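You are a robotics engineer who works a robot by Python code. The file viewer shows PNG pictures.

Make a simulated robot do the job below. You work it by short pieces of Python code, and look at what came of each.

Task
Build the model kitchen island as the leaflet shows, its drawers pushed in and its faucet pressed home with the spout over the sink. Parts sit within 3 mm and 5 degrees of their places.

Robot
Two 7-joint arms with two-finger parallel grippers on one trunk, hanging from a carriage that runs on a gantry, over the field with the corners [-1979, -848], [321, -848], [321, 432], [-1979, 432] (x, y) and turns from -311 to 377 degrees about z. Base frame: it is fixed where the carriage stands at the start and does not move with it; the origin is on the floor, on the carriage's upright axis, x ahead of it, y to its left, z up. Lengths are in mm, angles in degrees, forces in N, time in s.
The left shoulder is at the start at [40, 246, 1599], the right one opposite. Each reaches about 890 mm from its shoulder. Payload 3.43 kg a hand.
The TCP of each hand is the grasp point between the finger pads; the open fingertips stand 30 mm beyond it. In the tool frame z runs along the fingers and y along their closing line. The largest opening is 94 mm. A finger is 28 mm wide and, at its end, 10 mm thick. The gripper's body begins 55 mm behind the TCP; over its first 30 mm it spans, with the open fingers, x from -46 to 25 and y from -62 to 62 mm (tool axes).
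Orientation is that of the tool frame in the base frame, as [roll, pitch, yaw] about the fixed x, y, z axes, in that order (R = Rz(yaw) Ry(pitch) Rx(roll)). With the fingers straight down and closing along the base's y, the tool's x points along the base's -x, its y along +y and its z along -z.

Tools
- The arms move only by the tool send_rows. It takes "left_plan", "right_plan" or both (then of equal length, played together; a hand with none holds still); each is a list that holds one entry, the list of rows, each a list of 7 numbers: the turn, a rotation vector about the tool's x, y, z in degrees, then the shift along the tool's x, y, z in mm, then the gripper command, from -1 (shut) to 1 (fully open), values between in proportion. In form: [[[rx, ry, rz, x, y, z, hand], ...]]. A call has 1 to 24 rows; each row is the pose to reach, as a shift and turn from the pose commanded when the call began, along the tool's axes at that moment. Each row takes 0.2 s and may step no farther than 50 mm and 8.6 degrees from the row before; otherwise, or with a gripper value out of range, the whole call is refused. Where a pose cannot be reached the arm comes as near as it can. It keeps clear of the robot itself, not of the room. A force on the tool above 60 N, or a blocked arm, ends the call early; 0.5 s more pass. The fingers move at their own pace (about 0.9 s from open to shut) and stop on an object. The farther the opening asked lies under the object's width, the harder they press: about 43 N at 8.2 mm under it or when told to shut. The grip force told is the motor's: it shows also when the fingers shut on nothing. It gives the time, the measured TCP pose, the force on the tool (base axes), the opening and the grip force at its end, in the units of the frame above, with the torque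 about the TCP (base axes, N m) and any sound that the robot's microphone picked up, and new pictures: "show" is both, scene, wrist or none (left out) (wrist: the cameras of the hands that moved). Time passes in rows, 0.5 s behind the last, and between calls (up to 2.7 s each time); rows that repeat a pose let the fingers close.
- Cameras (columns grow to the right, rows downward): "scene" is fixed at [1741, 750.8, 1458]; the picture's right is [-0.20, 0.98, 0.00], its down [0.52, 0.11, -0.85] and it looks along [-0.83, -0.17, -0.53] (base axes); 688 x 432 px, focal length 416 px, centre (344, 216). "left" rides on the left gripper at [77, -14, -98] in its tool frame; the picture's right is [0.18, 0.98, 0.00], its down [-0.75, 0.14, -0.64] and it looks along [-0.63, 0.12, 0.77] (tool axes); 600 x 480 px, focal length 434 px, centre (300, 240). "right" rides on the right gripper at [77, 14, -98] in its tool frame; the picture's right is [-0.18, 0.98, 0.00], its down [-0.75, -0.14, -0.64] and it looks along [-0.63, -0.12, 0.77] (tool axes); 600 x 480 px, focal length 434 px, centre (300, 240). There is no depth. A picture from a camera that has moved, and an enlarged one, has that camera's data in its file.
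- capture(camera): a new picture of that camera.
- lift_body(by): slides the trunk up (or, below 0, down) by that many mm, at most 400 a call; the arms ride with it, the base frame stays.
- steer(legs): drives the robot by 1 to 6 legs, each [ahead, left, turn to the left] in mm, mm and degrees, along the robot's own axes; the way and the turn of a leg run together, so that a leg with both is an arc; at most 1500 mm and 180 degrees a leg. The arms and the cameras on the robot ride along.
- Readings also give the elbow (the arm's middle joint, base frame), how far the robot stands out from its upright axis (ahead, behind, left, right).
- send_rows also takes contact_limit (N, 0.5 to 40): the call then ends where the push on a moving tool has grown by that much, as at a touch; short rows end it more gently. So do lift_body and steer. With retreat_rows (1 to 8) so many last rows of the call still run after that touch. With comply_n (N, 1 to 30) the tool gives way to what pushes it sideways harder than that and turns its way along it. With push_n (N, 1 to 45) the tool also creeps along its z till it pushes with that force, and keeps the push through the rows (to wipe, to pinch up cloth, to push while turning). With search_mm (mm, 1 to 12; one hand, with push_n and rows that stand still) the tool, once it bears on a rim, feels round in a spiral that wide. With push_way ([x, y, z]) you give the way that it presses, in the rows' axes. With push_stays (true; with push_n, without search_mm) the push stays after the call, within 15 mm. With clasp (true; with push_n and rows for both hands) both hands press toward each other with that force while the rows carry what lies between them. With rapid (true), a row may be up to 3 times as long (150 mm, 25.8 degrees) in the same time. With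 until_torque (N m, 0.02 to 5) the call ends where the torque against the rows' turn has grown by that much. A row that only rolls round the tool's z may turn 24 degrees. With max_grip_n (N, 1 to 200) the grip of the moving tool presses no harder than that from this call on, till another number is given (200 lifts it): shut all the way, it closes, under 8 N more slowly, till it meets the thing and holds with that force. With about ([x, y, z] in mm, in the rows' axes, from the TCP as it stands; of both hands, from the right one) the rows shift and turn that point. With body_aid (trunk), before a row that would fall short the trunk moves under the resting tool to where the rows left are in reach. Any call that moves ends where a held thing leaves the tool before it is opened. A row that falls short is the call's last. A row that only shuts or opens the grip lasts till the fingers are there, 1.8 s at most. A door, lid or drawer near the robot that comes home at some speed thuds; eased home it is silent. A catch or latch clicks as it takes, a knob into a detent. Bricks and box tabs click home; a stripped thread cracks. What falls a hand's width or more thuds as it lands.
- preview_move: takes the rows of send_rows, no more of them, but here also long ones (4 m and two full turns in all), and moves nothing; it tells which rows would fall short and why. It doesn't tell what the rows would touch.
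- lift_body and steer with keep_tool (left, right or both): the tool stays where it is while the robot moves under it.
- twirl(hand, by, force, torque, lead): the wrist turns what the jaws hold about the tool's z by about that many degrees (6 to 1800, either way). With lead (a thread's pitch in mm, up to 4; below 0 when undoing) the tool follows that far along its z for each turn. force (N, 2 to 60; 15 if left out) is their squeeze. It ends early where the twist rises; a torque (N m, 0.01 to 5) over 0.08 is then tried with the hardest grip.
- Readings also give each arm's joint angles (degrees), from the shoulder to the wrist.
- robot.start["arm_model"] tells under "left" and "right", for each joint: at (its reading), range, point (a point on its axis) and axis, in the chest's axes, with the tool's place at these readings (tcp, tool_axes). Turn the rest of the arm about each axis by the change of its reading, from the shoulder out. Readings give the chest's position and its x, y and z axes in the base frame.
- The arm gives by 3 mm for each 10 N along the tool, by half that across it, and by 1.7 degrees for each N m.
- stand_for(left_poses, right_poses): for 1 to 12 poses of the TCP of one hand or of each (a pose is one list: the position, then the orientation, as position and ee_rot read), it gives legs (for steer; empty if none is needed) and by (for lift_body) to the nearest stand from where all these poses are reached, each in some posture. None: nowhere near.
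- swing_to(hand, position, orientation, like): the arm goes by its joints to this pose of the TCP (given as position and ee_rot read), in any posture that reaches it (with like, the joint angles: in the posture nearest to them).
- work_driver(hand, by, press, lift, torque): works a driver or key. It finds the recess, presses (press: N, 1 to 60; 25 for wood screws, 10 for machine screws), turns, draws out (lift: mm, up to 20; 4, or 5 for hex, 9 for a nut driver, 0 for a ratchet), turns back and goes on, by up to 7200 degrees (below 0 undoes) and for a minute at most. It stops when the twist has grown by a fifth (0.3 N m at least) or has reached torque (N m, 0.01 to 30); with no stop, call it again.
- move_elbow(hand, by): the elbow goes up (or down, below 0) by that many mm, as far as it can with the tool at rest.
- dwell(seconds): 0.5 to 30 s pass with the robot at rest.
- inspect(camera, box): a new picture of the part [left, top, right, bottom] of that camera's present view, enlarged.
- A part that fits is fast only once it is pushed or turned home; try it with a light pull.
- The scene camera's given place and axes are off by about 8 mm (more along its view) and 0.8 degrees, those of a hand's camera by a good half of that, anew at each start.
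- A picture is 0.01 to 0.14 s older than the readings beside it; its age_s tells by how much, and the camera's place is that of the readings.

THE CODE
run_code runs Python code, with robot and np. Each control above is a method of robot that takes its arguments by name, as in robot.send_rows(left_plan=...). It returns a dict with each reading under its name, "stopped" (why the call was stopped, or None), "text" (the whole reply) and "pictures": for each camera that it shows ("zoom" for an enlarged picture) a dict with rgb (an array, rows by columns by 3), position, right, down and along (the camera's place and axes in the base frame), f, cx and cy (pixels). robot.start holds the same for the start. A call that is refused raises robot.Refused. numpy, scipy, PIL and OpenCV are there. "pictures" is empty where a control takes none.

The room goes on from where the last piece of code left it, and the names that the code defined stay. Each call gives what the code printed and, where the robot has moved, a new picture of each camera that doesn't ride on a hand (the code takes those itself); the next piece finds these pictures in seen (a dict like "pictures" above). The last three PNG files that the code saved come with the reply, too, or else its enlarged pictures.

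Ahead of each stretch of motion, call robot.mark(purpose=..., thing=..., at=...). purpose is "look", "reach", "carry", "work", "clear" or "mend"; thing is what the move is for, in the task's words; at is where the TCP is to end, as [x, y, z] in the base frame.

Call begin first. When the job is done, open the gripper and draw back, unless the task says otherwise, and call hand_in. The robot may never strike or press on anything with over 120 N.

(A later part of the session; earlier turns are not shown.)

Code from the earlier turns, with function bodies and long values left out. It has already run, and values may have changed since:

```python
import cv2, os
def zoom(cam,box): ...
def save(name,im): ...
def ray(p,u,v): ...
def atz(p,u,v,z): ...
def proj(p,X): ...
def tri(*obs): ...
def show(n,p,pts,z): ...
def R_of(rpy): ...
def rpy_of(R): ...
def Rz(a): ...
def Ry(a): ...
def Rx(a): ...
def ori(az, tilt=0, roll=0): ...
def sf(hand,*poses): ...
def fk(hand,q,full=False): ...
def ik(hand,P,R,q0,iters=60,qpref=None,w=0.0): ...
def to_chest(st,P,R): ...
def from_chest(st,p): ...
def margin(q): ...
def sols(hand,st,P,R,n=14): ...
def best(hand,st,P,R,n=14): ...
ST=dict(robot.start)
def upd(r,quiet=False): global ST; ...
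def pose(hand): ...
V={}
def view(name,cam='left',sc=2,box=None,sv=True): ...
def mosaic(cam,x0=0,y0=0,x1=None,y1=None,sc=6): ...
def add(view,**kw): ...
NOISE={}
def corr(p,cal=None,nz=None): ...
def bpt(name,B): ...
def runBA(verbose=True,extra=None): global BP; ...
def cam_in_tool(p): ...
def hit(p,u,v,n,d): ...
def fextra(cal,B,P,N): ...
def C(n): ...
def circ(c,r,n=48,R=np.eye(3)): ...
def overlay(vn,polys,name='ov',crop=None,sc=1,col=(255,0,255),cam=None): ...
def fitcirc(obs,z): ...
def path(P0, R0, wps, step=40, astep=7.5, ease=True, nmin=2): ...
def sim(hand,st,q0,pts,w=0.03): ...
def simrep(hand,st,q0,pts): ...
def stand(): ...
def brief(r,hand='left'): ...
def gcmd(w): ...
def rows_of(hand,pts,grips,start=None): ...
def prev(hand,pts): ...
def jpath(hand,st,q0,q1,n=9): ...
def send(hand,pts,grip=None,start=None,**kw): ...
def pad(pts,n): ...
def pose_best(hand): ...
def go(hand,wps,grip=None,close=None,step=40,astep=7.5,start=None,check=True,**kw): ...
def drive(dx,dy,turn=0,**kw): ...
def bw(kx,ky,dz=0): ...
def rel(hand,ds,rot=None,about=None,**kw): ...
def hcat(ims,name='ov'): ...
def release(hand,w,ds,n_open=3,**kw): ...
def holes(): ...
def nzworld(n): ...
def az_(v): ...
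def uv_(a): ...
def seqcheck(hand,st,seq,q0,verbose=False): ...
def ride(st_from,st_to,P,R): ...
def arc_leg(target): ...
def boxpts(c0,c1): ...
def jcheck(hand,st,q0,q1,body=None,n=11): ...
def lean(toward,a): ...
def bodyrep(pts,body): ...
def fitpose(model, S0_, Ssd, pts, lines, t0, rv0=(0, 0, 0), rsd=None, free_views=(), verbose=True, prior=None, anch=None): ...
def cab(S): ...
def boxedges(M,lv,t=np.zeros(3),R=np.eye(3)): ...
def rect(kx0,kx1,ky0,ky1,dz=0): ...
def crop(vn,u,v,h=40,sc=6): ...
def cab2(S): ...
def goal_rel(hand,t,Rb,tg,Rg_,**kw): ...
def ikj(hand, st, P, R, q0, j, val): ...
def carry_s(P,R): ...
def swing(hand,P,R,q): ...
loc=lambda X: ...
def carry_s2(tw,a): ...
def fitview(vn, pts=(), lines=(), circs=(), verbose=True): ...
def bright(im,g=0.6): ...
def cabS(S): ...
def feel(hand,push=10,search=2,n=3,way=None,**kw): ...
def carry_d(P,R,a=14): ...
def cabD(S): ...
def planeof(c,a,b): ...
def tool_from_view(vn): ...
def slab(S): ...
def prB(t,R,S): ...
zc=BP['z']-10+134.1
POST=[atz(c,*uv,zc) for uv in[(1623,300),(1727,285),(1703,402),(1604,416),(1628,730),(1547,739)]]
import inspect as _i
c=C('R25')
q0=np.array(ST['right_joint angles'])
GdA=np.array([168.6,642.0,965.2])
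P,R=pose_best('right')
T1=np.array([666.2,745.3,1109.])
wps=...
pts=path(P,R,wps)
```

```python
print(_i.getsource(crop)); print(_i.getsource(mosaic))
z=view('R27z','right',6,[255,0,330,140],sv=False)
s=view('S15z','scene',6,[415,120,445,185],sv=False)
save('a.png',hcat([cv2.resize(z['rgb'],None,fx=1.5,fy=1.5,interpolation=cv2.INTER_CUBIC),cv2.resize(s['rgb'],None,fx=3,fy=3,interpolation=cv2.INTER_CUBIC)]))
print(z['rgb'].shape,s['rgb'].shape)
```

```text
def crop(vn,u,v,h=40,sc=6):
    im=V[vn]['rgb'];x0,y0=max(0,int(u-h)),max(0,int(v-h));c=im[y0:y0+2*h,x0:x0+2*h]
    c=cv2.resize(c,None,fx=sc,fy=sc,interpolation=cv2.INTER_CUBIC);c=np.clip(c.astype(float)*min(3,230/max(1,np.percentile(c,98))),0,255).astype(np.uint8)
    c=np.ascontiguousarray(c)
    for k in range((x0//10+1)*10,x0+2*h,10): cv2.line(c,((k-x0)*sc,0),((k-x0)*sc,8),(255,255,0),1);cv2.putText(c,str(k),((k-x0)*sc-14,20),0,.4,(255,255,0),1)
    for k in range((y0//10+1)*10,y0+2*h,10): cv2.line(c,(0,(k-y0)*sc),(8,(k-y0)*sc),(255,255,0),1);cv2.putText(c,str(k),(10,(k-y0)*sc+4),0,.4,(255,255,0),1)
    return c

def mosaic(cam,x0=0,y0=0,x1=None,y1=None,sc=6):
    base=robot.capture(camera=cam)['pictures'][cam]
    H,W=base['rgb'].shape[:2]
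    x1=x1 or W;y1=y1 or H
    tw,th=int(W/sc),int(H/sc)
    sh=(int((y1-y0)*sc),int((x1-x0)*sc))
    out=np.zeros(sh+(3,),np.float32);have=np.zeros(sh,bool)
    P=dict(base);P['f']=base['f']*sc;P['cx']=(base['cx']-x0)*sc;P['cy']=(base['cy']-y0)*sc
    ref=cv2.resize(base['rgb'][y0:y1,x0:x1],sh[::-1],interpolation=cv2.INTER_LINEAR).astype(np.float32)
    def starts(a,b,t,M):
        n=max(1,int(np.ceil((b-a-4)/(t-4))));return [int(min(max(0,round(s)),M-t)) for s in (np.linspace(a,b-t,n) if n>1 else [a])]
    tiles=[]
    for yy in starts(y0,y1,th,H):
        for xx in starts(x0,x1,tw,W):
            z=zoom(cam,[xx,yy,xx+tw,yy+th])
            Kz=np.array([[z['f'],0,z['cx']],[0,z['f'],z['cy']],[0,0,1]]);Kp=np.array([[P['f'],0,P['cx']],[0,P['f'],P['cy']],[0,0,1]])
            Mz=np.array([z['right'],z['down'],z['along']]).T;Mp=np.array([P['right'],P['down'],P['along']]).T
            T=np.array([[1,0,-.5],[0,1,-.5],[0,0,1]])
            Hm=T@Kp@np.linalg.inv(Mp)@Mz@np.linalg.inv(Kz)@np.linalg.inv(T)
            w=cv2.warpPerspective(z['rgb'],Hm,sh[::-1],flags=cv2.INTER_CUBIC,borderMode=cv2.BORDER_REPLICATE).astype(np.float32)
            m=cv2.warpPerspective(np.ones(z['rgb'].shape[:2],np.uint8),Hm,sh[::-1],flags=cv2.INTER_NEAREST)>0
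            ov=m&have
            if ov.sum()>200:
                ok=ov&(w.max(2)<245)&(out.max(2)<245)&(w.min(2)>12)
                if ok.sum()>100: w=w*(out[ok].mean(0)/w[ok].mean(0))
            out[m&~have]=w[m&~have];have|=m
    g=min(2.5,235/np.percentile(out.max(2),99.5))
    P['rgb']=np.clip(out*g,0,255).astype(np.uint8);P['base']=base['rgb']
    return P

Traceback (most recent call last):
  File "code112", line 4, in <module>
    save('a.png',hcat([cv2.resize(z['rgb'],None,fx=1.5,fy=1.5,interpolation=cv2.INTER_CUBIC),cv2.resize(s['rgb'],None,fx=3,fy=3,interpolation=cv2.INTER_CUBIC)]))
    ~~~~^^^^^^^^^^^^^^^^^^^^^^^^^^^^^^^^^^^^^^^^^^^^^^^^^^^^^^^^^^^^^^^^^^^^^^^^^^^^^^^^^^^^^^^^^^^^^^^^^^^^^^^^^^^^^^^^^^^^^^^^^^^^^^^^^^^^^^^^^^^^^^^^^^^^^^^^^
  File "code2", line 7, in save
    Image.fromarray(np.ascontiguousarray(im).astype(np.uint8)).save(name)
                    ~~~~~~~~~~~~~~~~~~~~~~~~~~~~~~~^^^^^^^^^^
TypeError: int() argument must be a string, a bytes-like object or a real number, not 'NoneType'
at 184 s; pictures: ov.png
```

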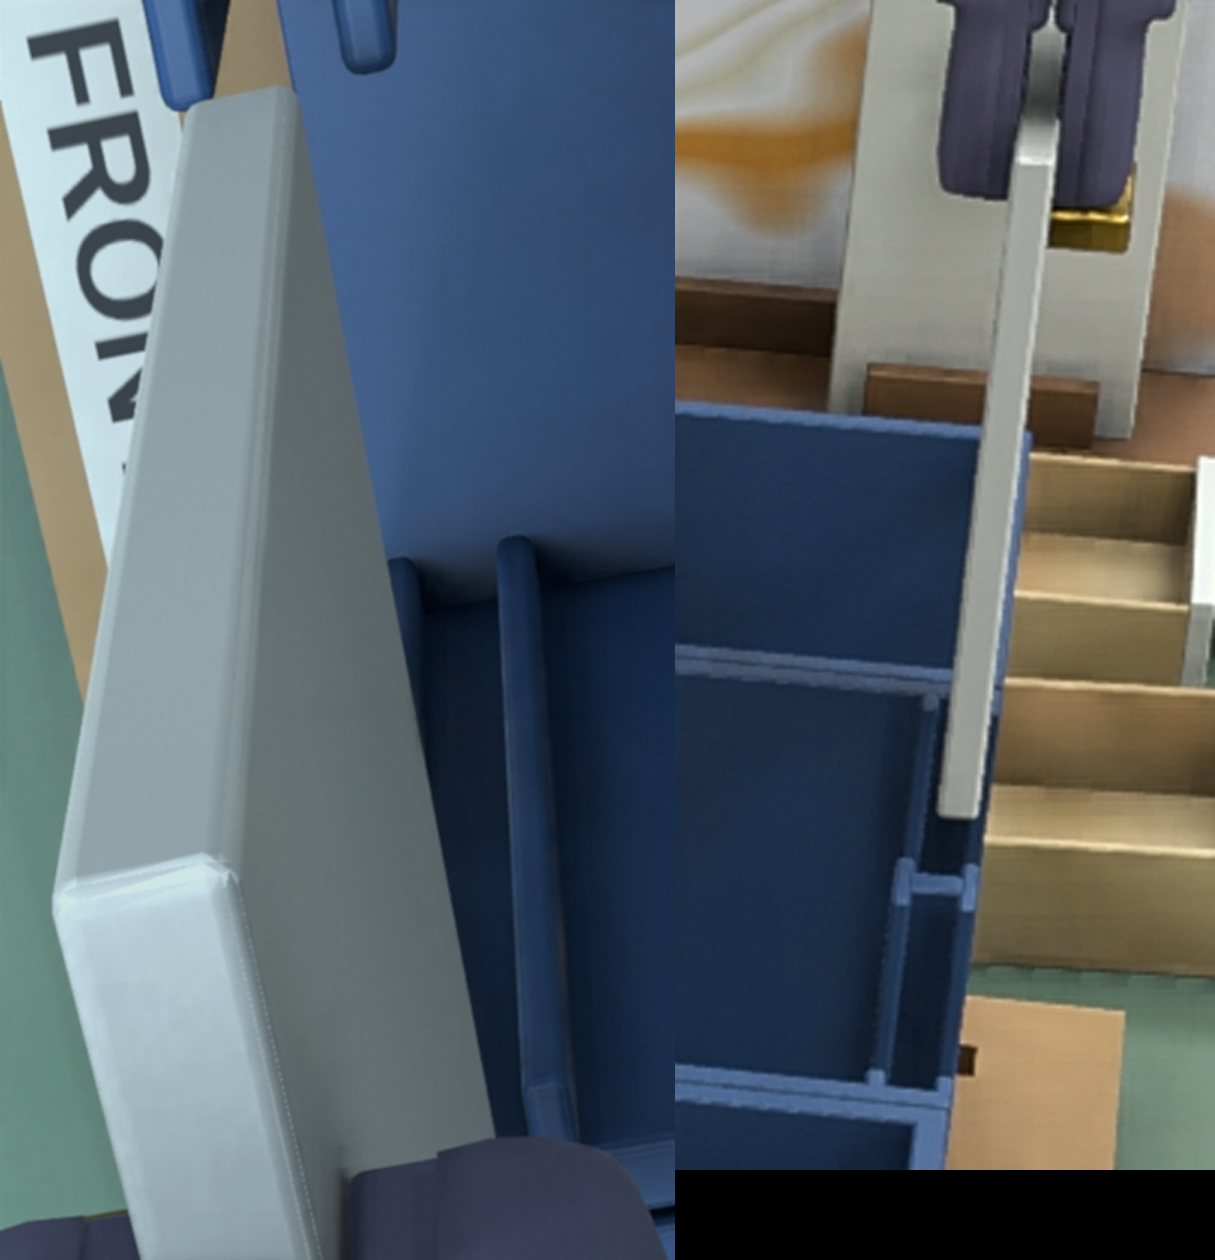

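```python
NOISE['R27z']=np.zeros(6)
c=C('R27z');P,R=pose_best('right');print(P,rpy_of(R))
zb=P[2]-121.2
f=lambda u,v,z:atz(c,u/1.5,v/1.5,z).round(1)
print('door bot',f(184,103,zb),f(295,84,zb),'top',f(53,895,zb+104),f(232,860,zb+104))
print('lips',f(165,113,zc),f(212,104,zc),f(343,77,zc),f(396,68,zc))
print('wall lip', f(525,1085,zc),f(565,1078,zc), f(578,1140,zc))
cs=C('S15z');g=lambda u,v,x:hit(cs,(u-675)/3,v/3,[1,0,0],x).round(1)
print('scene door',g(939,816,697.6),g(978,819,697.6),g(1016,163,697.6),g(1053,166,697.6))
h=lambda u,v:atz(cs,(u-675)/3,v/3,zc).round(1)
print('scene post',h(898,858),h(914,860),h(963,865),h(978,867),h(912,875),h(962,879),h(911,888),h(961,893))
```

```text
[ 665.91878006  745.99293778 1108.84525114] [-1.79790137e+02  1.59820096e-01  2.18239090e-01]
door bot [696.4 749.4 987.6] [696.2 743.7 987.6] top [ 696.9  748.4 1091.6] [ 697.   742.8 1091.6]
lips [694.6 751.2 980.1] [694.6 748.7 980.1] [694.6 741.6 980.1] [694.5 738.8 980.1]
wall lip [637.3 741.6 980.1] [637.3 739.1 980.1] [633.1 738.9 980.1]
scene door [697.6 744.8 988.6] [697.6 750.6 988.7] [ 697.6  744.3 1091.1] [ 697.6  749.5 1091.1]
scene post [695.4 739.5 980.1] [695.6 741.9 980.1] [695.6 749.2 980.1] [695.8 751.5 980.1] [701.  741.9 980.1] [700.7 749.3 980.1] [705.6 742.  980.1] [705.6 749.4 980.1]
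at 184 s; pictures: none, as the robot has not moved
```

```python
Rb=Rx(0.45)@Ry(0.25)@Rz(0.15)
r=goal_rel('right',np.array([663.8,746.55,987.6]),Rb,np.array([666.2,745.15,983.]),np.eye(3))
z=view('R28z','right',6,[255,0,330,140],sv=False)
s=view('S16z','scene',6,[415,120,445,185],sv=False)
hcat([cv2.resize(z['rgb'],None,fx=1.5,fy=1.5,interpolation=cv2.INTER_CUBIC),cv2.resize(s['rgb'],None,fx=3,fy=3,interpolation=cv2.INTER_CUBIC)])
```

```text
rot [-0.45 -0.25 -0.15] shift [ 2.4 -1.4 -4.6]
stop None t 184.8 right [666.8, 744.8, 1104.0] [179.8, 0.0, 0.1] F [0.0, -0.1, -1.4] T [-0.04, 0.0, 0.03] w 5.1 43.3 q [74, 56, -106, 76, -60, -2, 16] el [707.9, 504.9, 1516.1] st [178.6, 309.5, 1580.9, 84.8]
  >> ["right joints allow a turn about the tool's z of: [160.0, -200.0]"]
at 185 s; pictures: scene, ov.png
```

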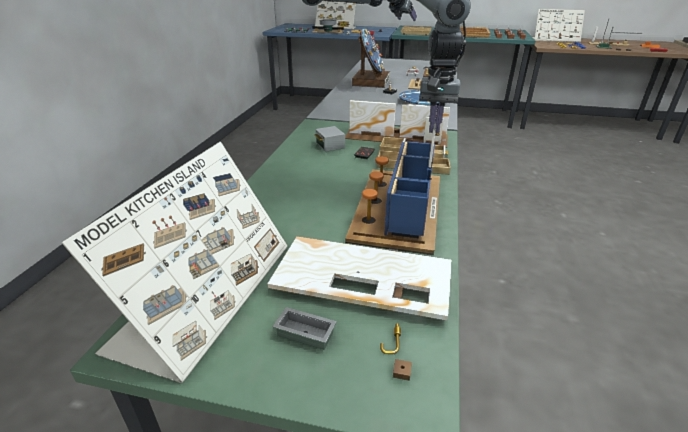

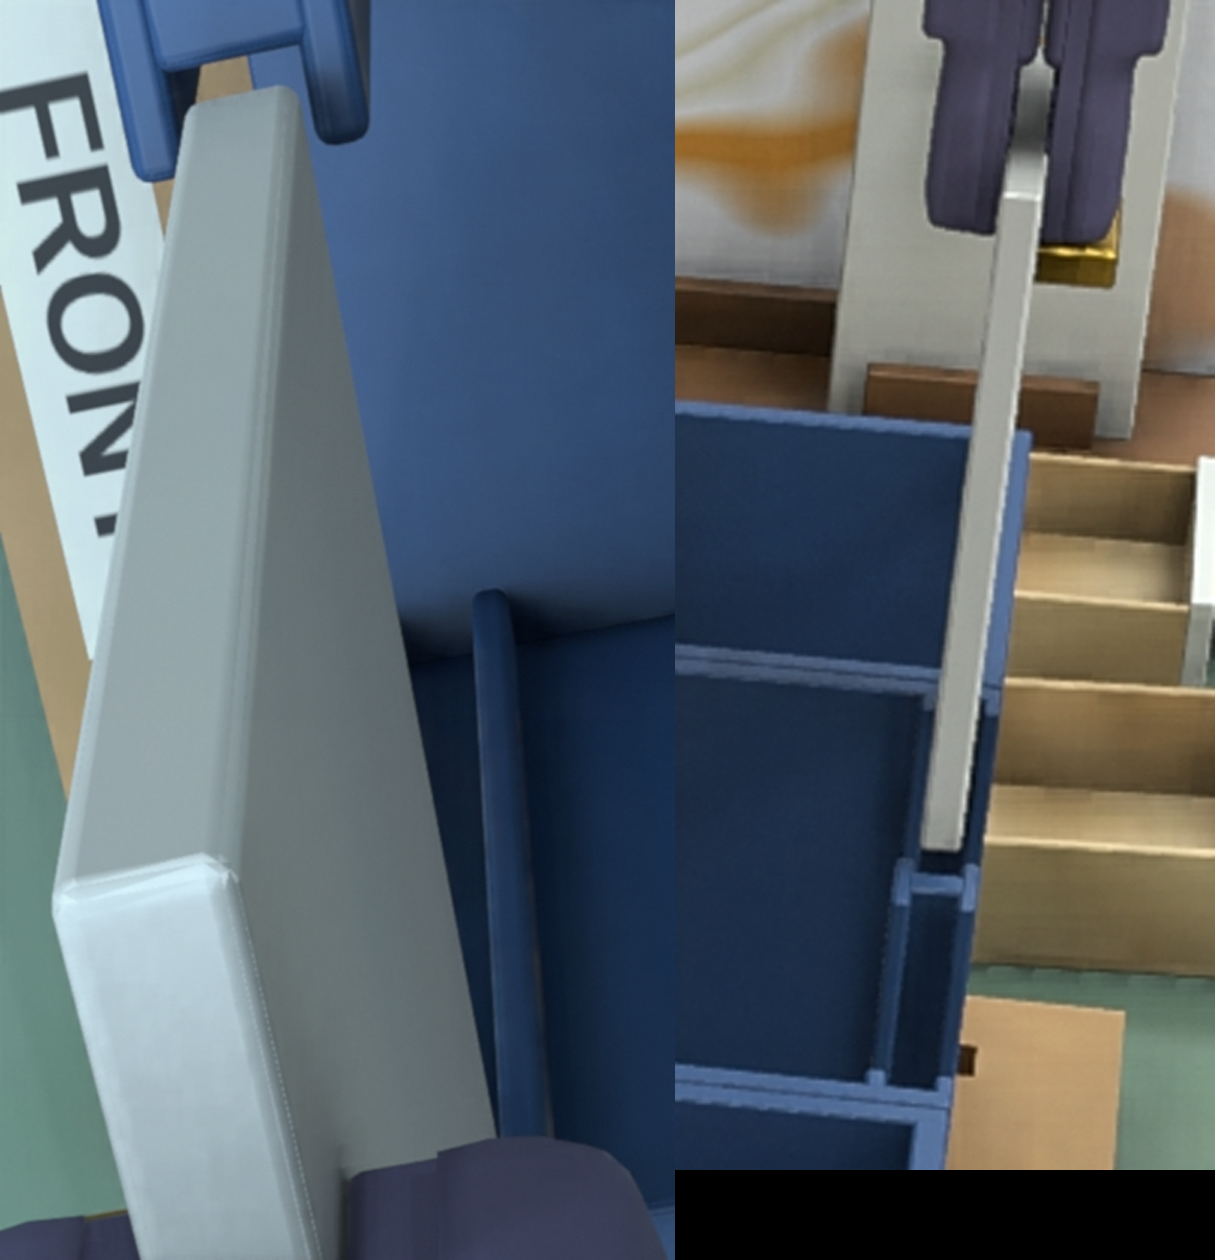

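```python
r=rel('right',[[0.2,0,-108.5]],step=12,contact_limit=10)
z=view('R29','right',3)
s=view('S17','scene',6,[385,120,455,220])
```

```text
stop None t 189.6 right [667.6, 744.6, 996.3] [179.8, 0.0, 0.1] F [-0.5, 0.2, 2.8] T [-0.05, 0.02, 0.02] w 5.1 43.1 q [62, 45, -107, 57, -48, 2, 11] el [664.0, 533.1, 1447.8] st [178.7, 309.6, 1581.0, 84.8]
  >> ["right joints allow a turn about the tool's z of: [360.0, -200.0]"]
at 190 s; pictures: scene, R29.png, S17.png
```

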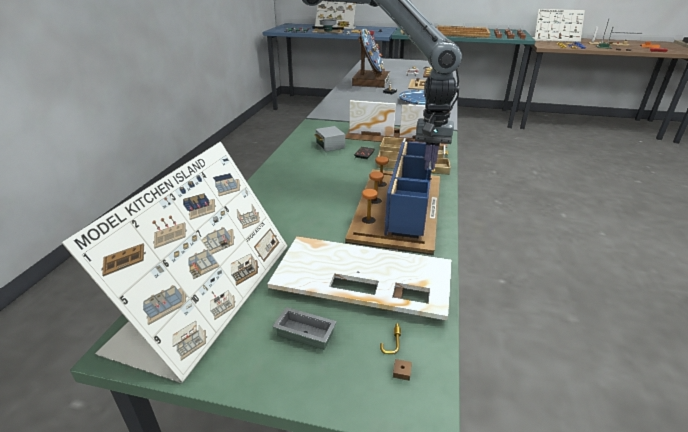

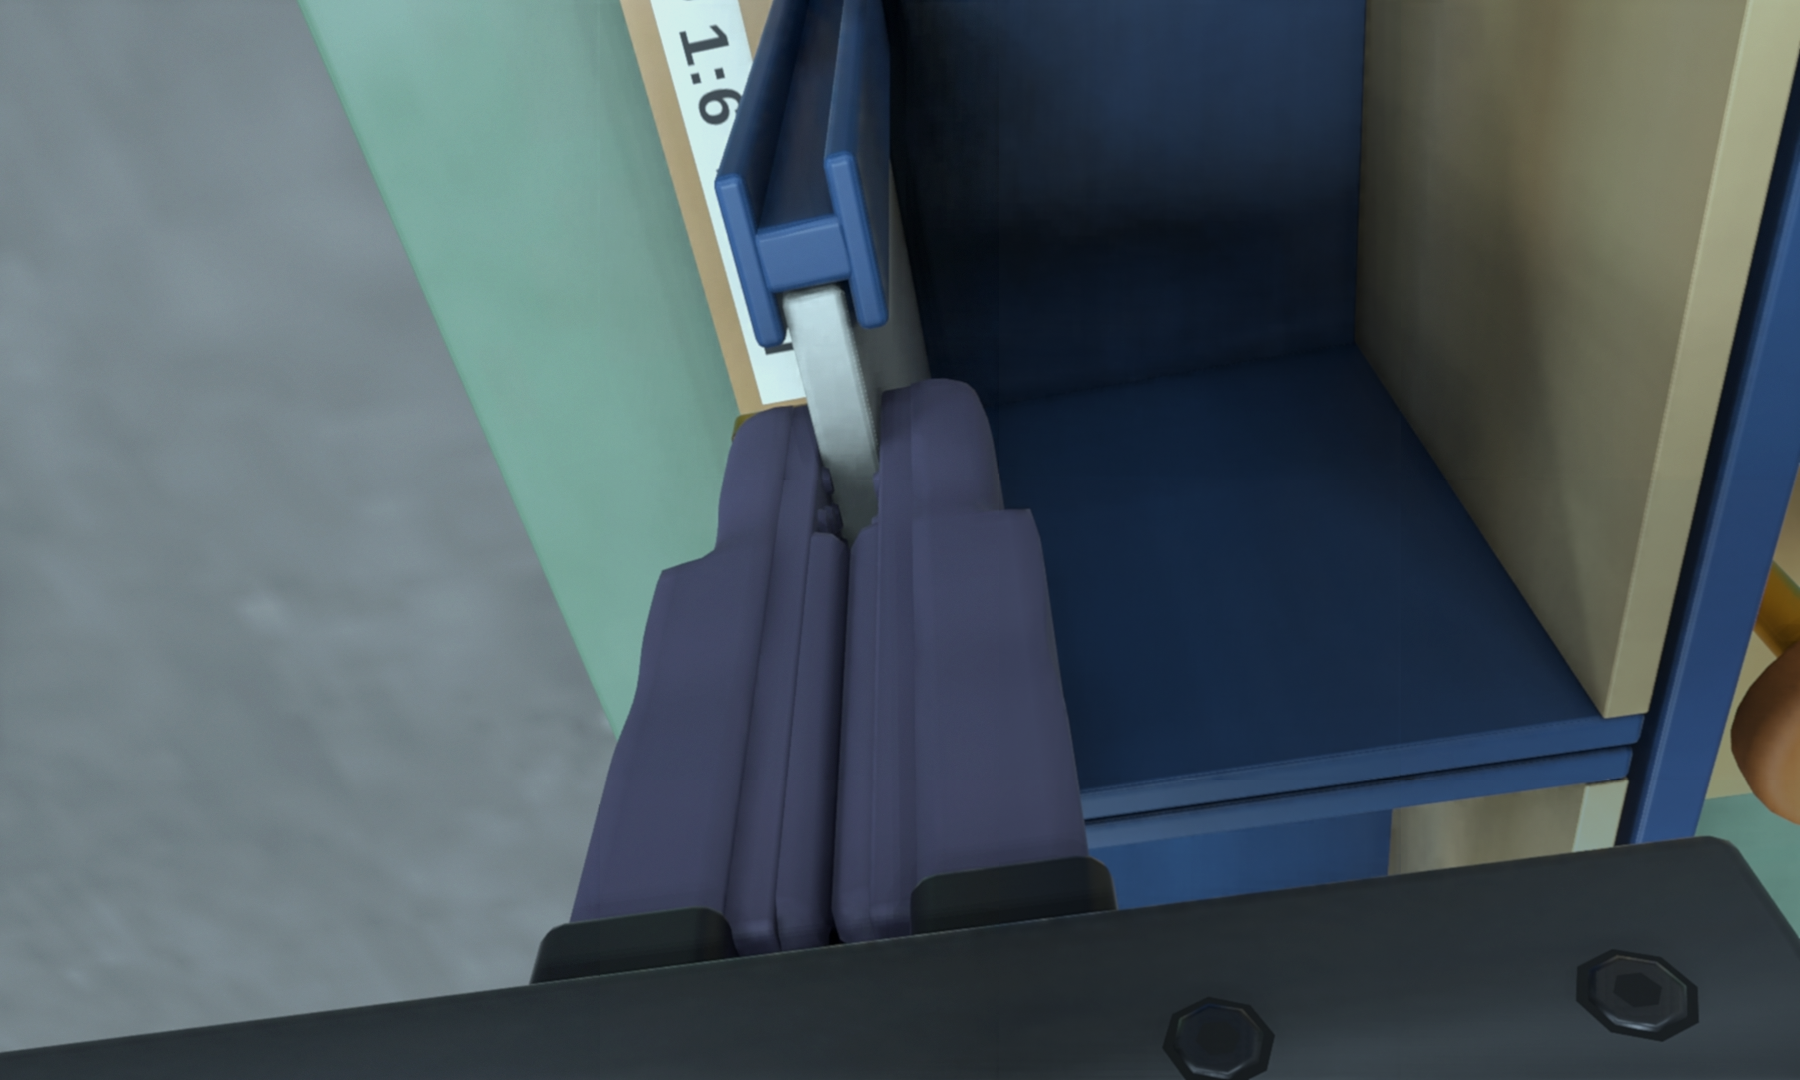

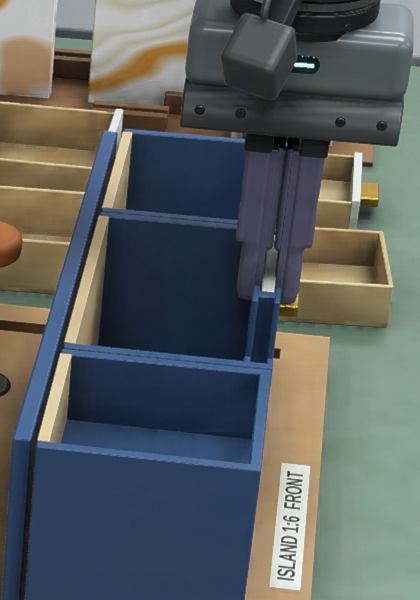

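```python
P,R=pose_best('right')
HB=np.array([168.6,741.9,1020.])
ds=[[0,0,30],([-60,0,62],ori(172)),(np.array([260,742,1062.])-P,ori(100)),(HB-P,ori(90))]
wps=[(P+np.array(d[0],float),d[1]) if isinstance(d,tuple) else (P+np.array(d,float),R) for d in ds]
pts=path(P,R,wps);simrep('right',stand(),ST['right_joint angles'],pts);prev('right',pts)
robot.mark(purpose='reach',thing='door',at=[168.6,741.9,965.2])
r=release('right',18,ds)
view('R30','right',3);
```

```text
n 16 maxerr 0.3 minmargin 9 minelbow 1382 [ 54  -3 -89  53 -69 -30 135] [ 402.  602. 1382.]
  preview: every row is in reach
stop None t 194.1 right [168.1, 745.5, 1018.8] [179.9, 0.0, -89.8] F [0.0, 0.1, 0.0] T [-0.01, 0.04, -0.03] w 17.7 0.0 q [54, -4, -88, 52, -68, -30, 134] el [398.3, 600.0, 1381.7] st [178.8, 308.7, 1579.2, 84.8]
  >> ["right joints allow a turn about the tool's z of: [120.0, -350.0]"]
at 194 s; pictures: scene, R30.png
```

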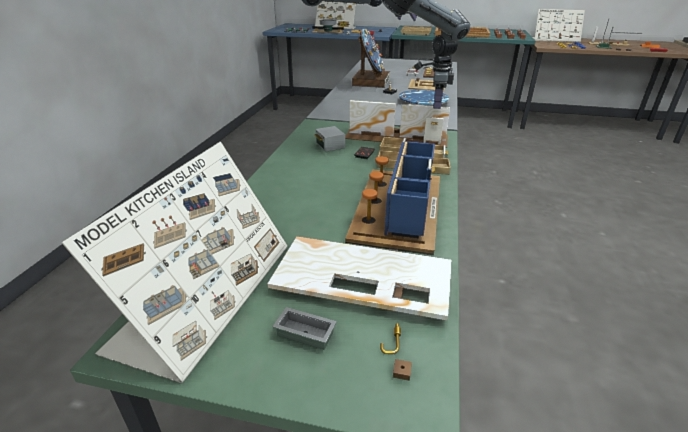

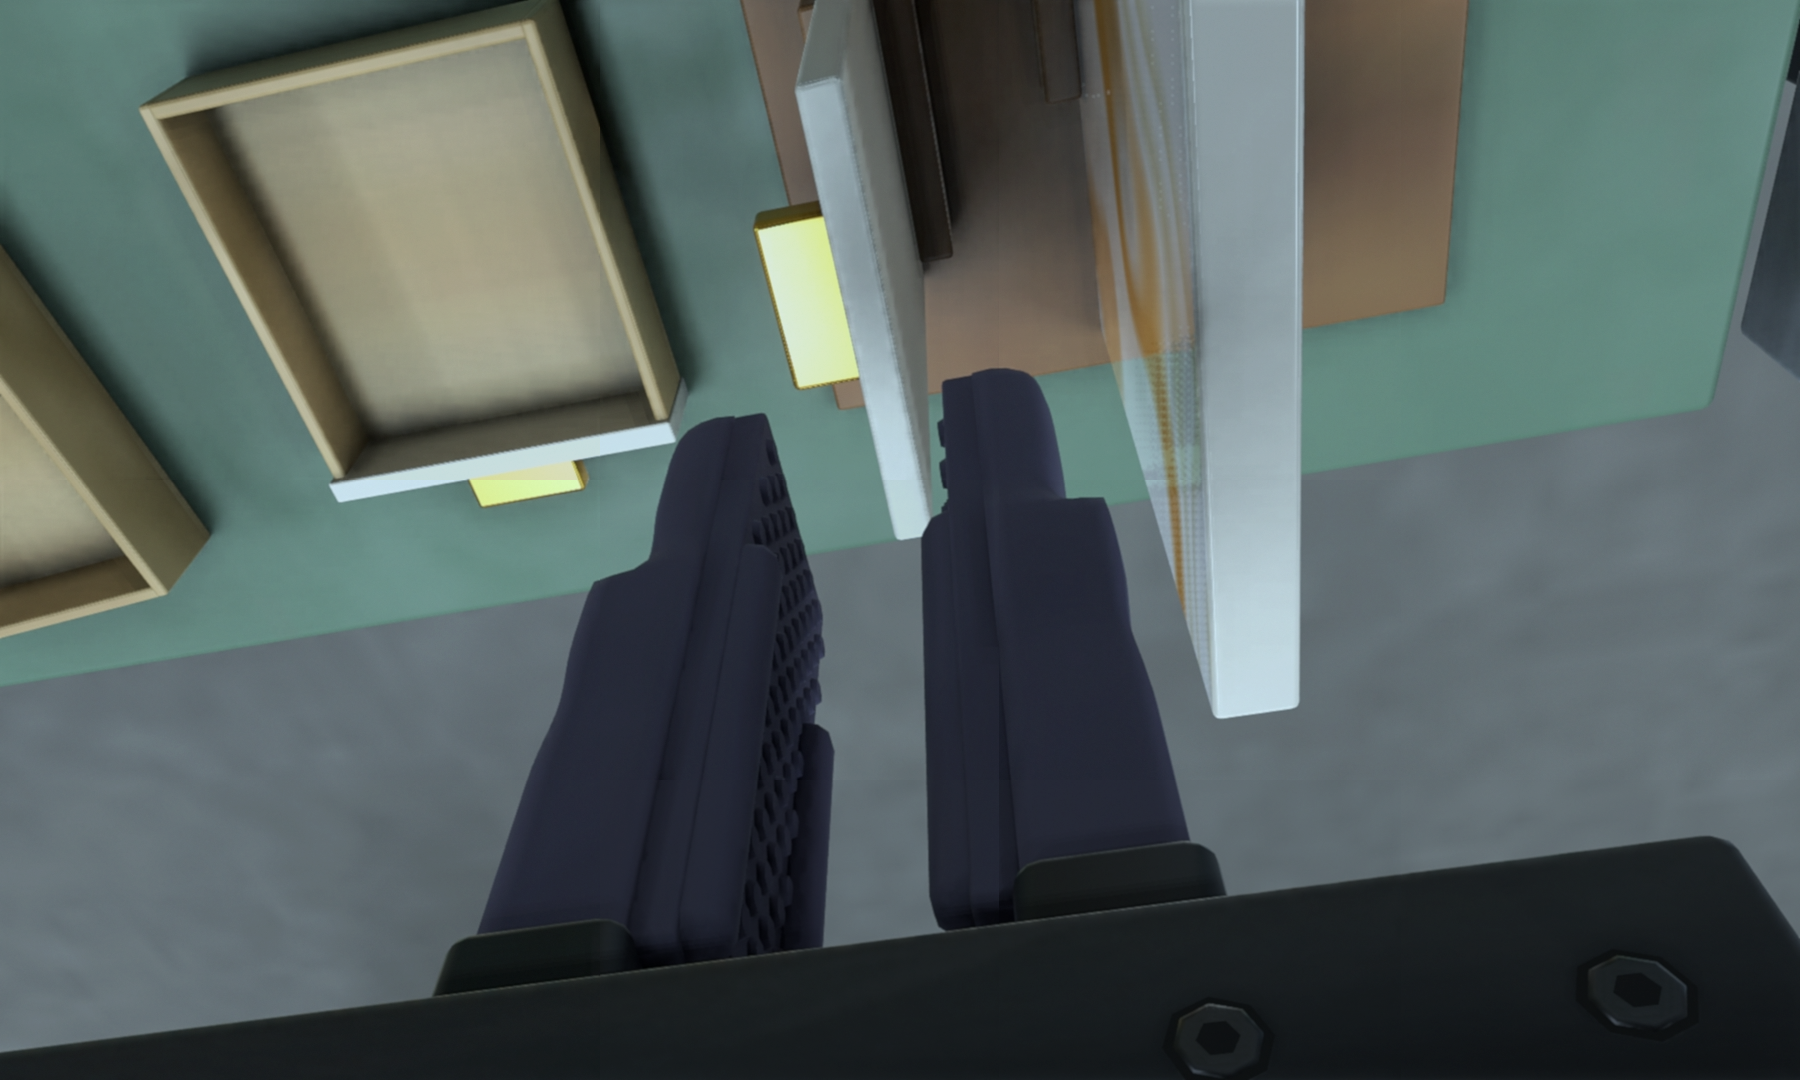

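```python
c=C('R30')
pp=[atz(c,*uv,947.2) for uv in [(797,86),(838,76),(896,541),(923,536)]];print(np.round(pp,1))
tv=tool_from_view('R30')[0];print(tv,pose_best('right')[0])
GdB=np.array([np.mean([p[0] for p in pp[:2]])-0.8,np.mean([p[1] for p in pp]),965.2]);print(GdB)
assert abs(GdB[0]-168.5)<2 and abs(GdB[1]-742)<3
r=go('right',[(GdB,ori(90))],step=30,close=-1)
view('R31','right',3);print(pose_best('right')[0])
```

```text
[[172.  708.2 947.2]
 [166.9 708.  947.2]
 [172.3 773.4 947.2]
 [168.1 773.3 947.2]]
[ 168.61515436  744.35526947 1017.41068319] [ 168.35757718  744.92763474 1018.1053416 ]
[168.63132797 740.69506115 965.2       ]
stop None t 195.7 right [168.9, 738.5, 965.4] [179.8, -0.1, -90.4] F [-0.1, 0.2, -0.4] T [-0.01, -0.01, 0.02] w 4.7 42.6 q [50, -8, -94, 40, -60, -26, 128] el [370.1, 587.0, 1368.6] st [179.3, 308.7, 1580.7, 84.8]
  >> ["right joints allow a turn about the tool's z of: [120.0, -340.0]"]
[168.42603115 739.74579345 965.58290561]
at 196 s; pictures: scene, R31.png
```

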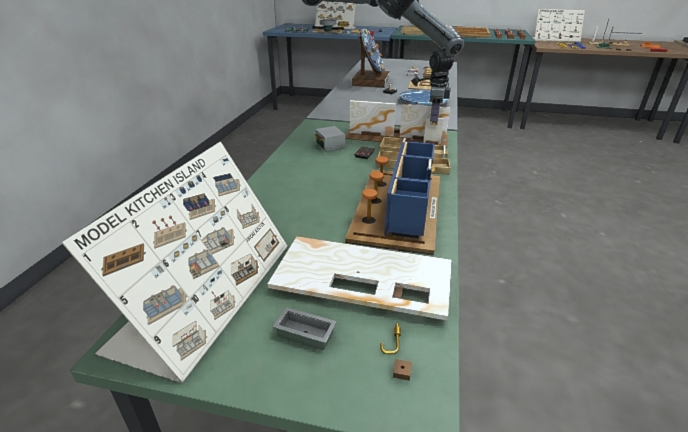

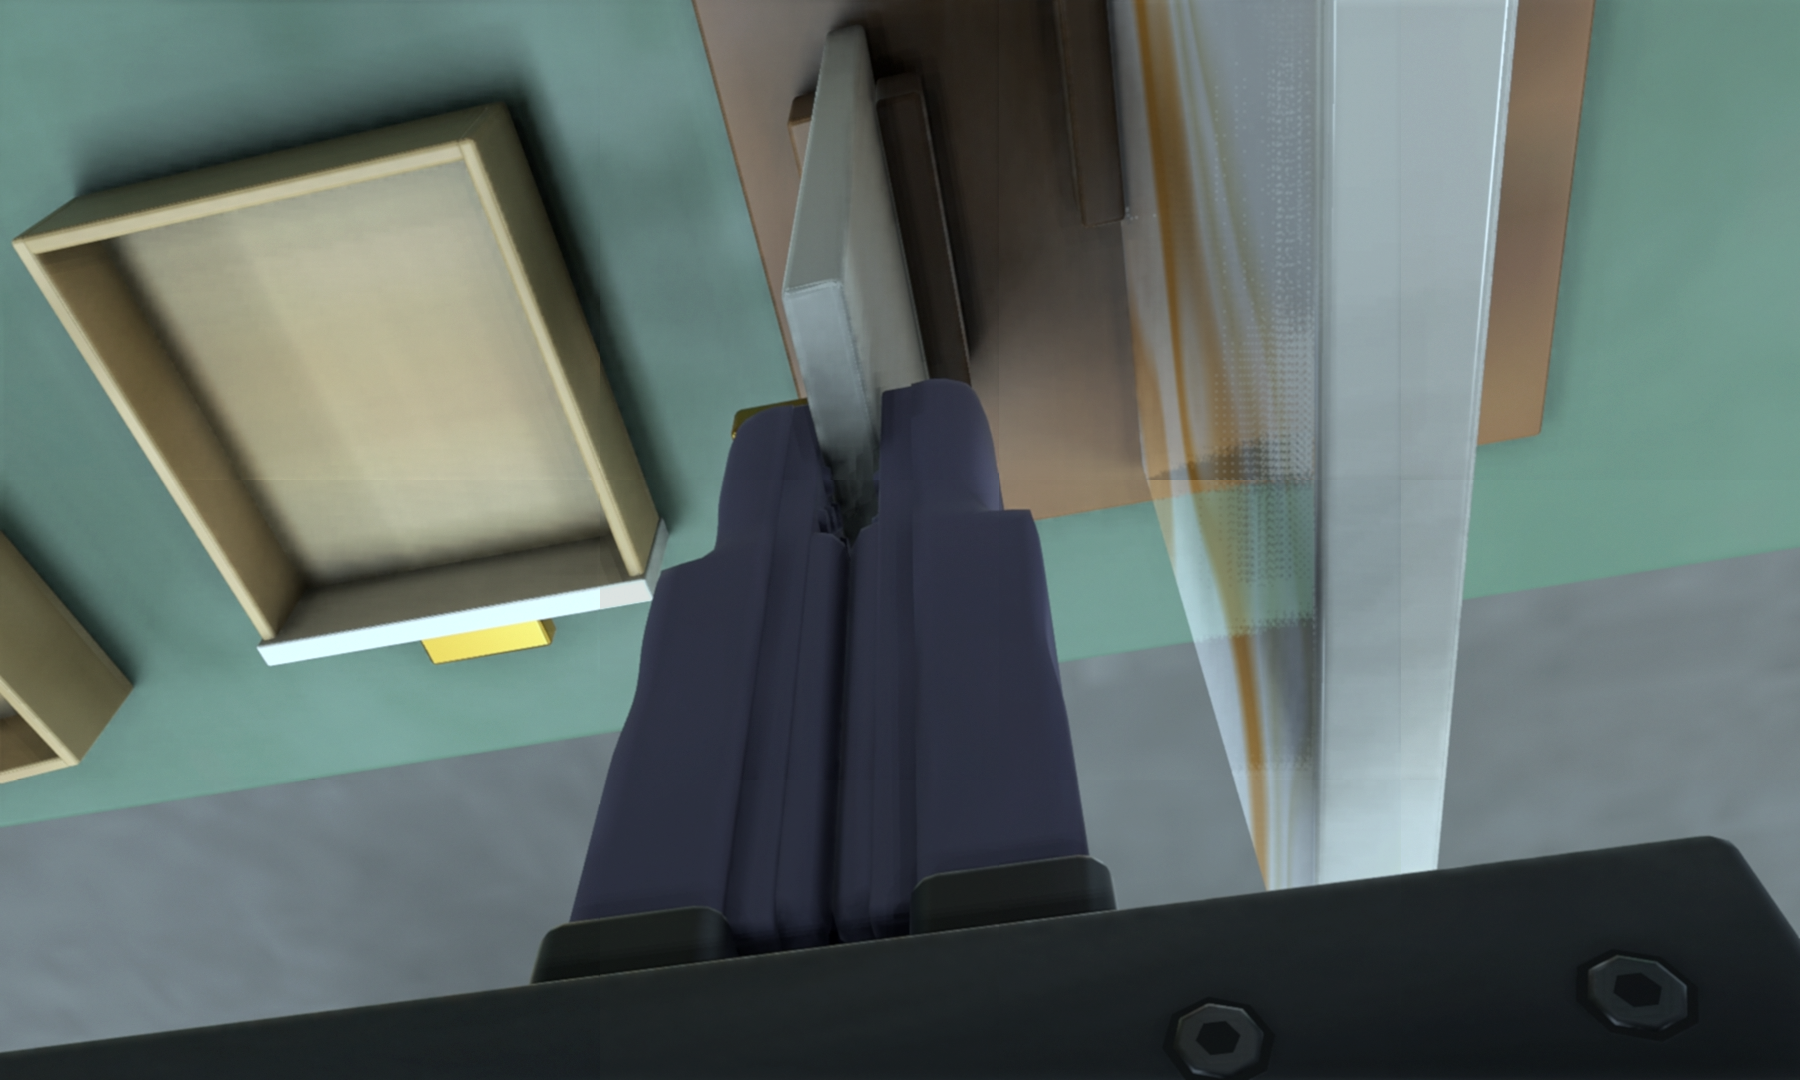

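```python
P,R=pose_best('right')
T2=np.array([739.8,744.7,1108.])
wps=[(P+[0,0,28],R),(P+[25,0,75],ori(97)),(np.array([410,742,1114.]),ori(135)),(np.array([660,744,1117.]),ori(175)),(T2,Rx(-0.3)@ori(180))]
pts=path(P,R,wps);simrep('right',stand(),ST['right_joint angles'],pts);prev('right',pts)
robot.mark(purpose='carry',thing='door',at=[739.8,744.7,998])
r=go('right',wps)
z=view('R32z','right',6,[255,0,330,140],sv=False)
s=view('S18z','scene',6,[415,128,445,193],sv=False)
hcat([cv2.resize(z['rgb'],None,fx=1.5,fy=1.5,interpolation=cv2.INTER_CUBIC),cv2.resize(s['rgb'],None,fx=3,fy=3,interpolation=cv2.INTER_CUBIC)])
```

```text
n 18 maxerr 0.2 minmargin 7 minelbow 1374 [  71   58 -101   65  -62    2    3] [ 715.  495. 1509.]
  preview: every row is in reach
stop None t 199.8 right [738.4, 744.4, 1110.3] [-179.9, -0.4, 0.1] F [-0.3, -0.2, -0.4] T [0.0, 0.0, 0.01] w 4.7 42.9 q [76, 58, -108, 67, -59, 4, 6] el [713.6, 497.5, 1519.5] st [179.3, 308.7, 1581.1, 84.8]
  >> ["right joints allow a turn about the tool's z of: [180.0, -190.0]"]
at 200 s; pictures: scene, ov.png
```

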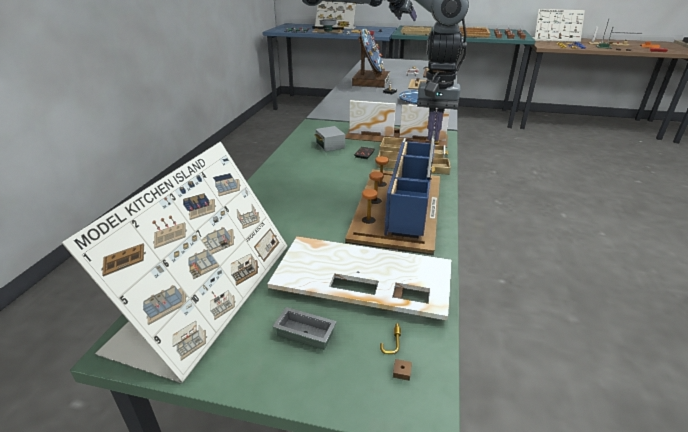

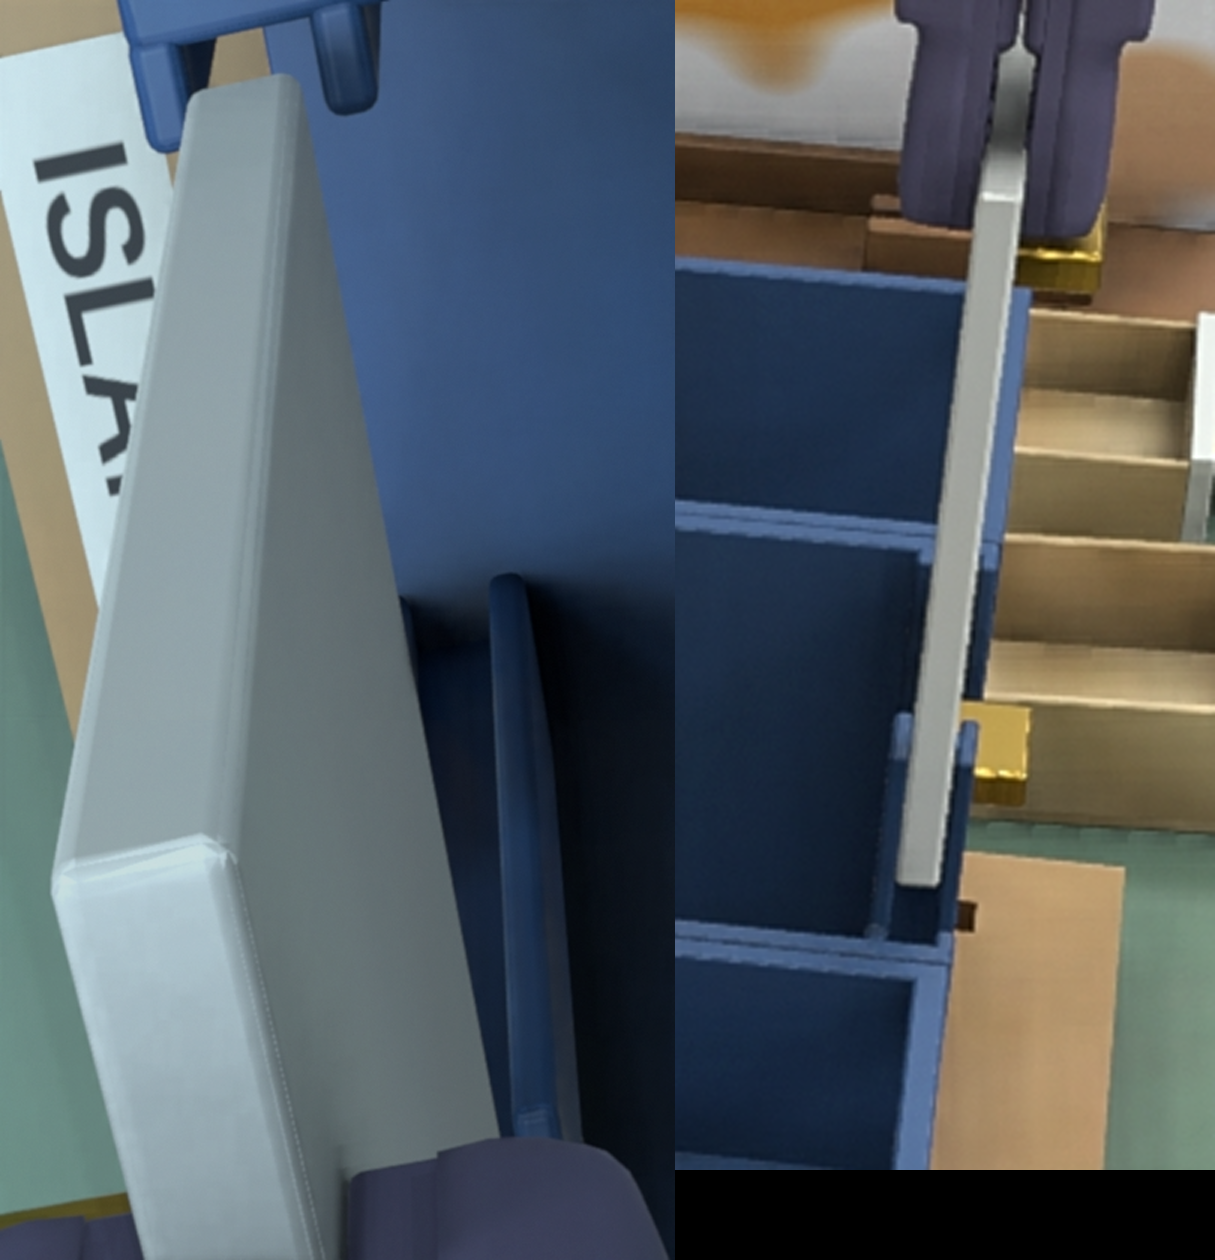

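```python
NOISE['R32z']=np.zeros(6);NOISE['R28z']=np.zeros(6)
c=C('R32z');P,R=pose_best('right');print(P,rpy_of(R),tool_from_view('R32z')[0])
zb=tool_from_view('R32z')[0][2]-122.2
print('door bot',f(187,90,zb),f(293,72,zb),'top',f(52,875,zb+104),f(232,838,zb+104))
print('lips',f(150,155,zc),f(190,148,zc),f(330,118,zc),f(378,109,zc),'wall',f(182,42,zc),f(310,15,zc))
print('far lip', f(516,1108,zc),f(556,1101,zc))
c=C('R28z');zb=tool_from_view('R28z')[0][2]-121.2
print('A: door bot',f(184,103,zb),f(295,84,zb),'top',f(53,895,zb+104),f(232,860,zb+104),'lips',f(135,185,zc),f(180,177,zc),f(318,148,zc),f(370,138,zc),'wall',f(168,72,zc),f(302,46,zc))
```

```text
[ 739.20441802  744.79662108 1109.93879917] [-1.79981475e+02 -4.64598148e-01  4.96436662e-02] [ 740.00883605  745.19324216 1109.57759834]
door bot [772.2 748.3 987.4] [772.  742.7 987.4] top [ 771.3  747.8 1091.4] [ 771.4  742.1 1091.4]
lips [768.1 751.6 980.1] [768.  749.4 980.1] [768.  741.7 980.1] [768.  739.2 980.1] wall [773.1 748.7 980.1] [773.  741.8 980.1]
far lip [711.2 741.6 980.1] [711.2 739.1 980.1]
A: door bot [697.1 748.2 983.1] [696.9 742.4 983.1] top [ 697.3  747.9 1087.1] [ 697.3  742.3 1087.1] lips [693.2 751.8 980.1] [693.1 749.4 980.1] [693.1 742.  980.1] [693.1 739.3 980.1] wall [698.1 748.9 980.1] [697.9 741.9 980.1]
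at 200 s; pictures: none, as the robot has not moved
```

```python
P,R=pose_best('right')
r=rel('right',[[0,0,-20],[0.3,0,-113.3]],step=12,contact_limit=10)
z=view('R33','right',3)
```

```text
stop None t 204.7 right [739.5, 745.0, 997.2] [-179.9, -0.4, 0.0] F [-0.1, 0.6, -0.5] T [-0.04, 0.02, 0.0] w 4.7 42.6 q [62, 44, -112, 44, -46, 12, 4] el [661.4, 536.5, 1450.6] st [179.3, 308.8, 1581.2, 84.8]
  >> ["right joints allow a turn about the tool's z of: [360.0, -200.0]"]
at 205 s; pictures: scene, R33.png
```

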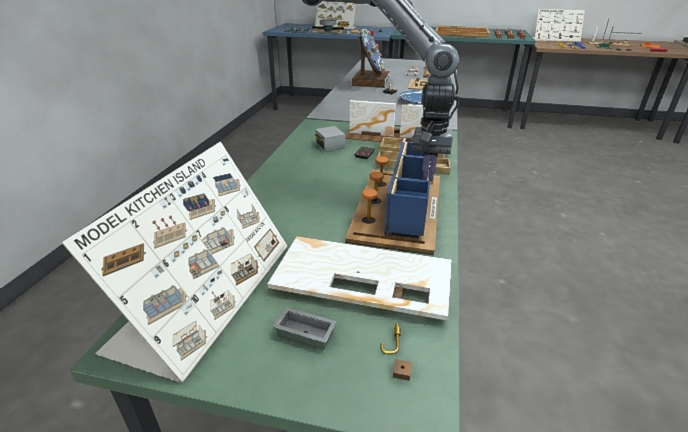

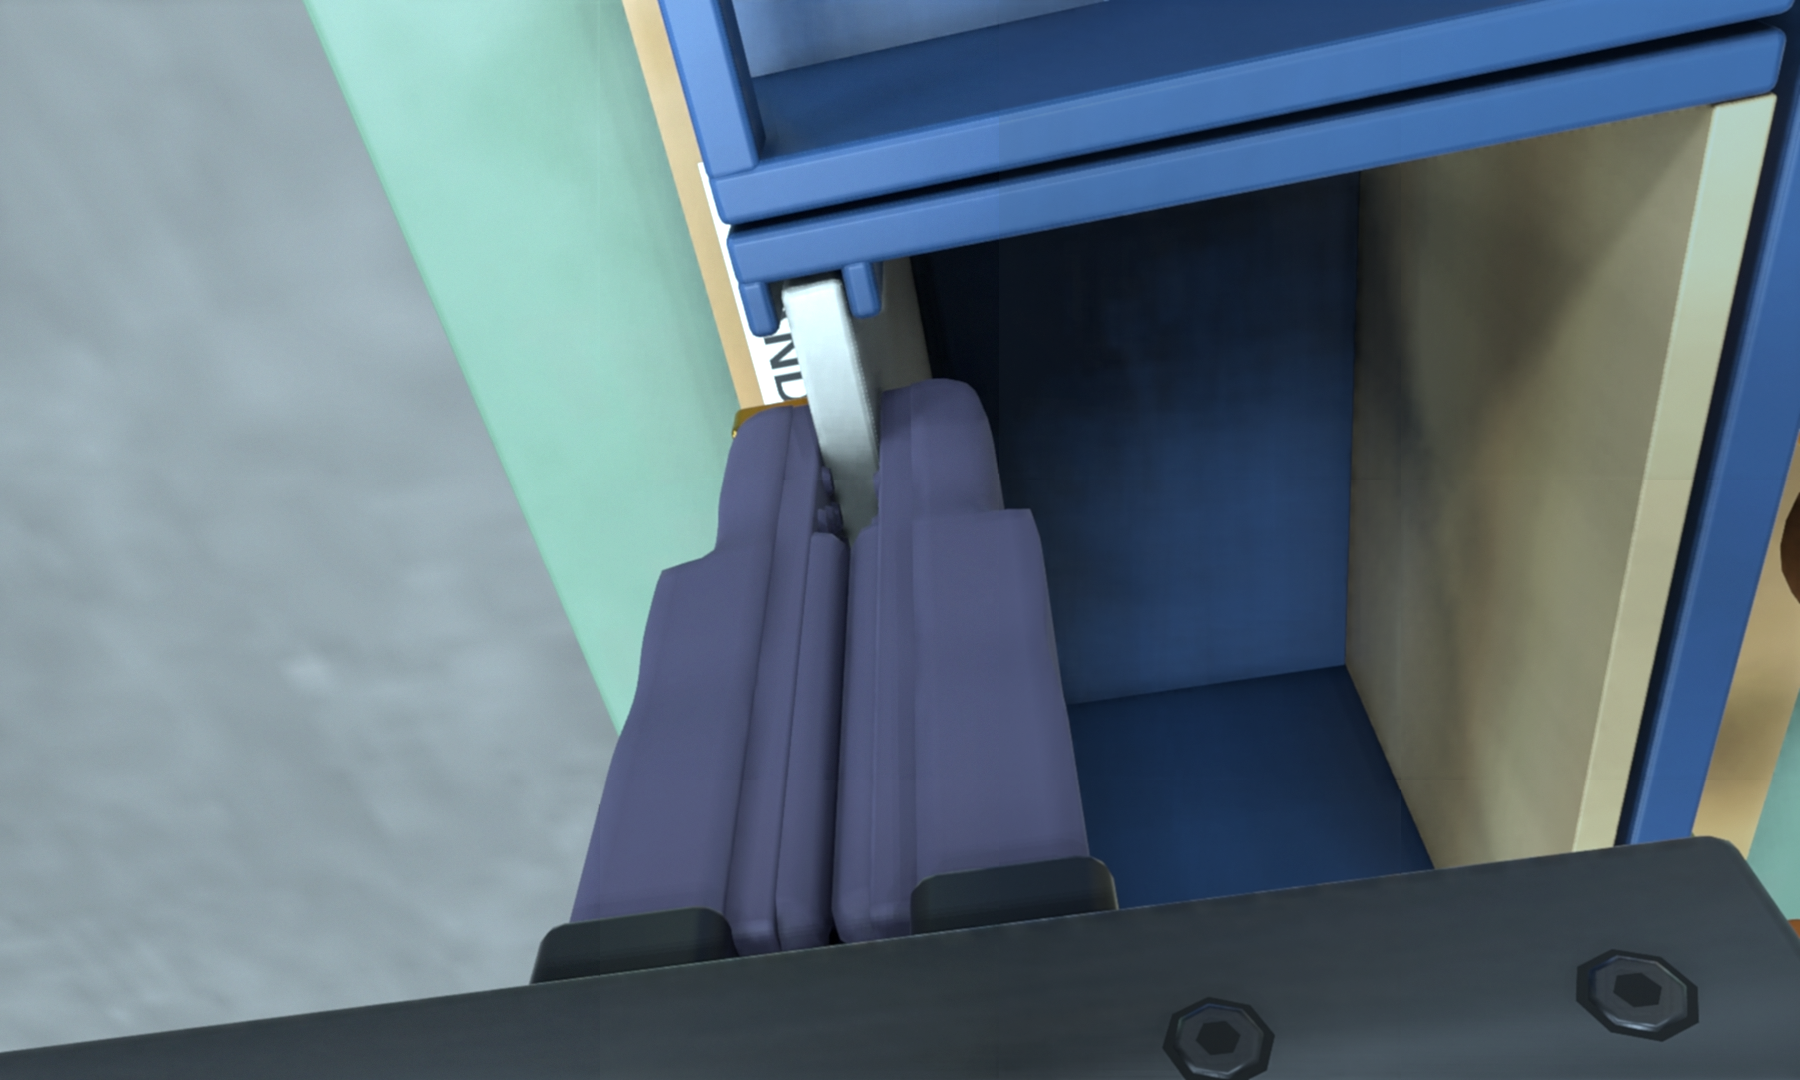

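```python
s=view('S19','scene',6,[305,115,460,185],sv=False)
save('a.png',cv2.resize(s['rgb'],None,fx=2,fy=2,interpolation=cv2.INTER_CUBIC))
p=V['PM'];print(p['cx'],p['cy'],p['f'])
uv=proj(C('PM'),np.array([[330,680,850.]]))[0];print(uv)
x0,y0=int(max(0,uv[0]-300)),int(max(0,uv[1]-160))
save('b.png',cv2.resize(p['rgb'][y0:y0+320,x0:x0+600],None,fx=3,fy=3,interpolation=cv2.INTER_CUBIC));print(x0,y0)
for k in V:
    if V[k].get('cam') in('left','right'):
        try:
            c=C(k);H,W=V[k]['rgb'].shape[:2];o=[]
            for n,X in dict(d1=(258,600,860),d2=(393,603,860),d3=(262,750,855),d4=(391,764,860),ov=(240,375,890),ck=(330,500,854)).items():
                X=np.array(X,float);d=(X-c['position'])@c['along']
                if d>0:
                    u,v=proj(c,X)[0]
                    if 0<u<W and 0<v<H*.9: o.append('%s@%d(%d,%d)'%(n,d,u,v))
            if o: print(k,o)
        except Exception as e: print(k,e)
```

```text
594.0 816.0 2496.0
[1006.60008124  460.50453972]
706 300
LA ['d2@461(1344,661)', 'ov@316(878,99)', 'ck@414(1146,446)']
R2 ['d2@483(971,904)', 'ck@487(1293,890)']
R16 ['d1@315(144,270)', 'd3@413(400,726)', 'd4@434(52,823)']
R17 ['d3@355(329,894)']
R18 ['d1@282(51,224)', 'd3@380(249,542)']
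R25 ['d3@333(616,643)', 'd4@354(176,768)']
R26 ['d1@192(235,116)', 'd3@290(571,816)', 'd4@311(76,944)']
R27 ['d2@471(1423,777)', 'd4@491(983,838)', 'ck@502(1682,849)']
R30 ['d3@265(442,272)']
R31 ['d3@228(369,407)']
at 205 s; pictures: a.png, b.png
```

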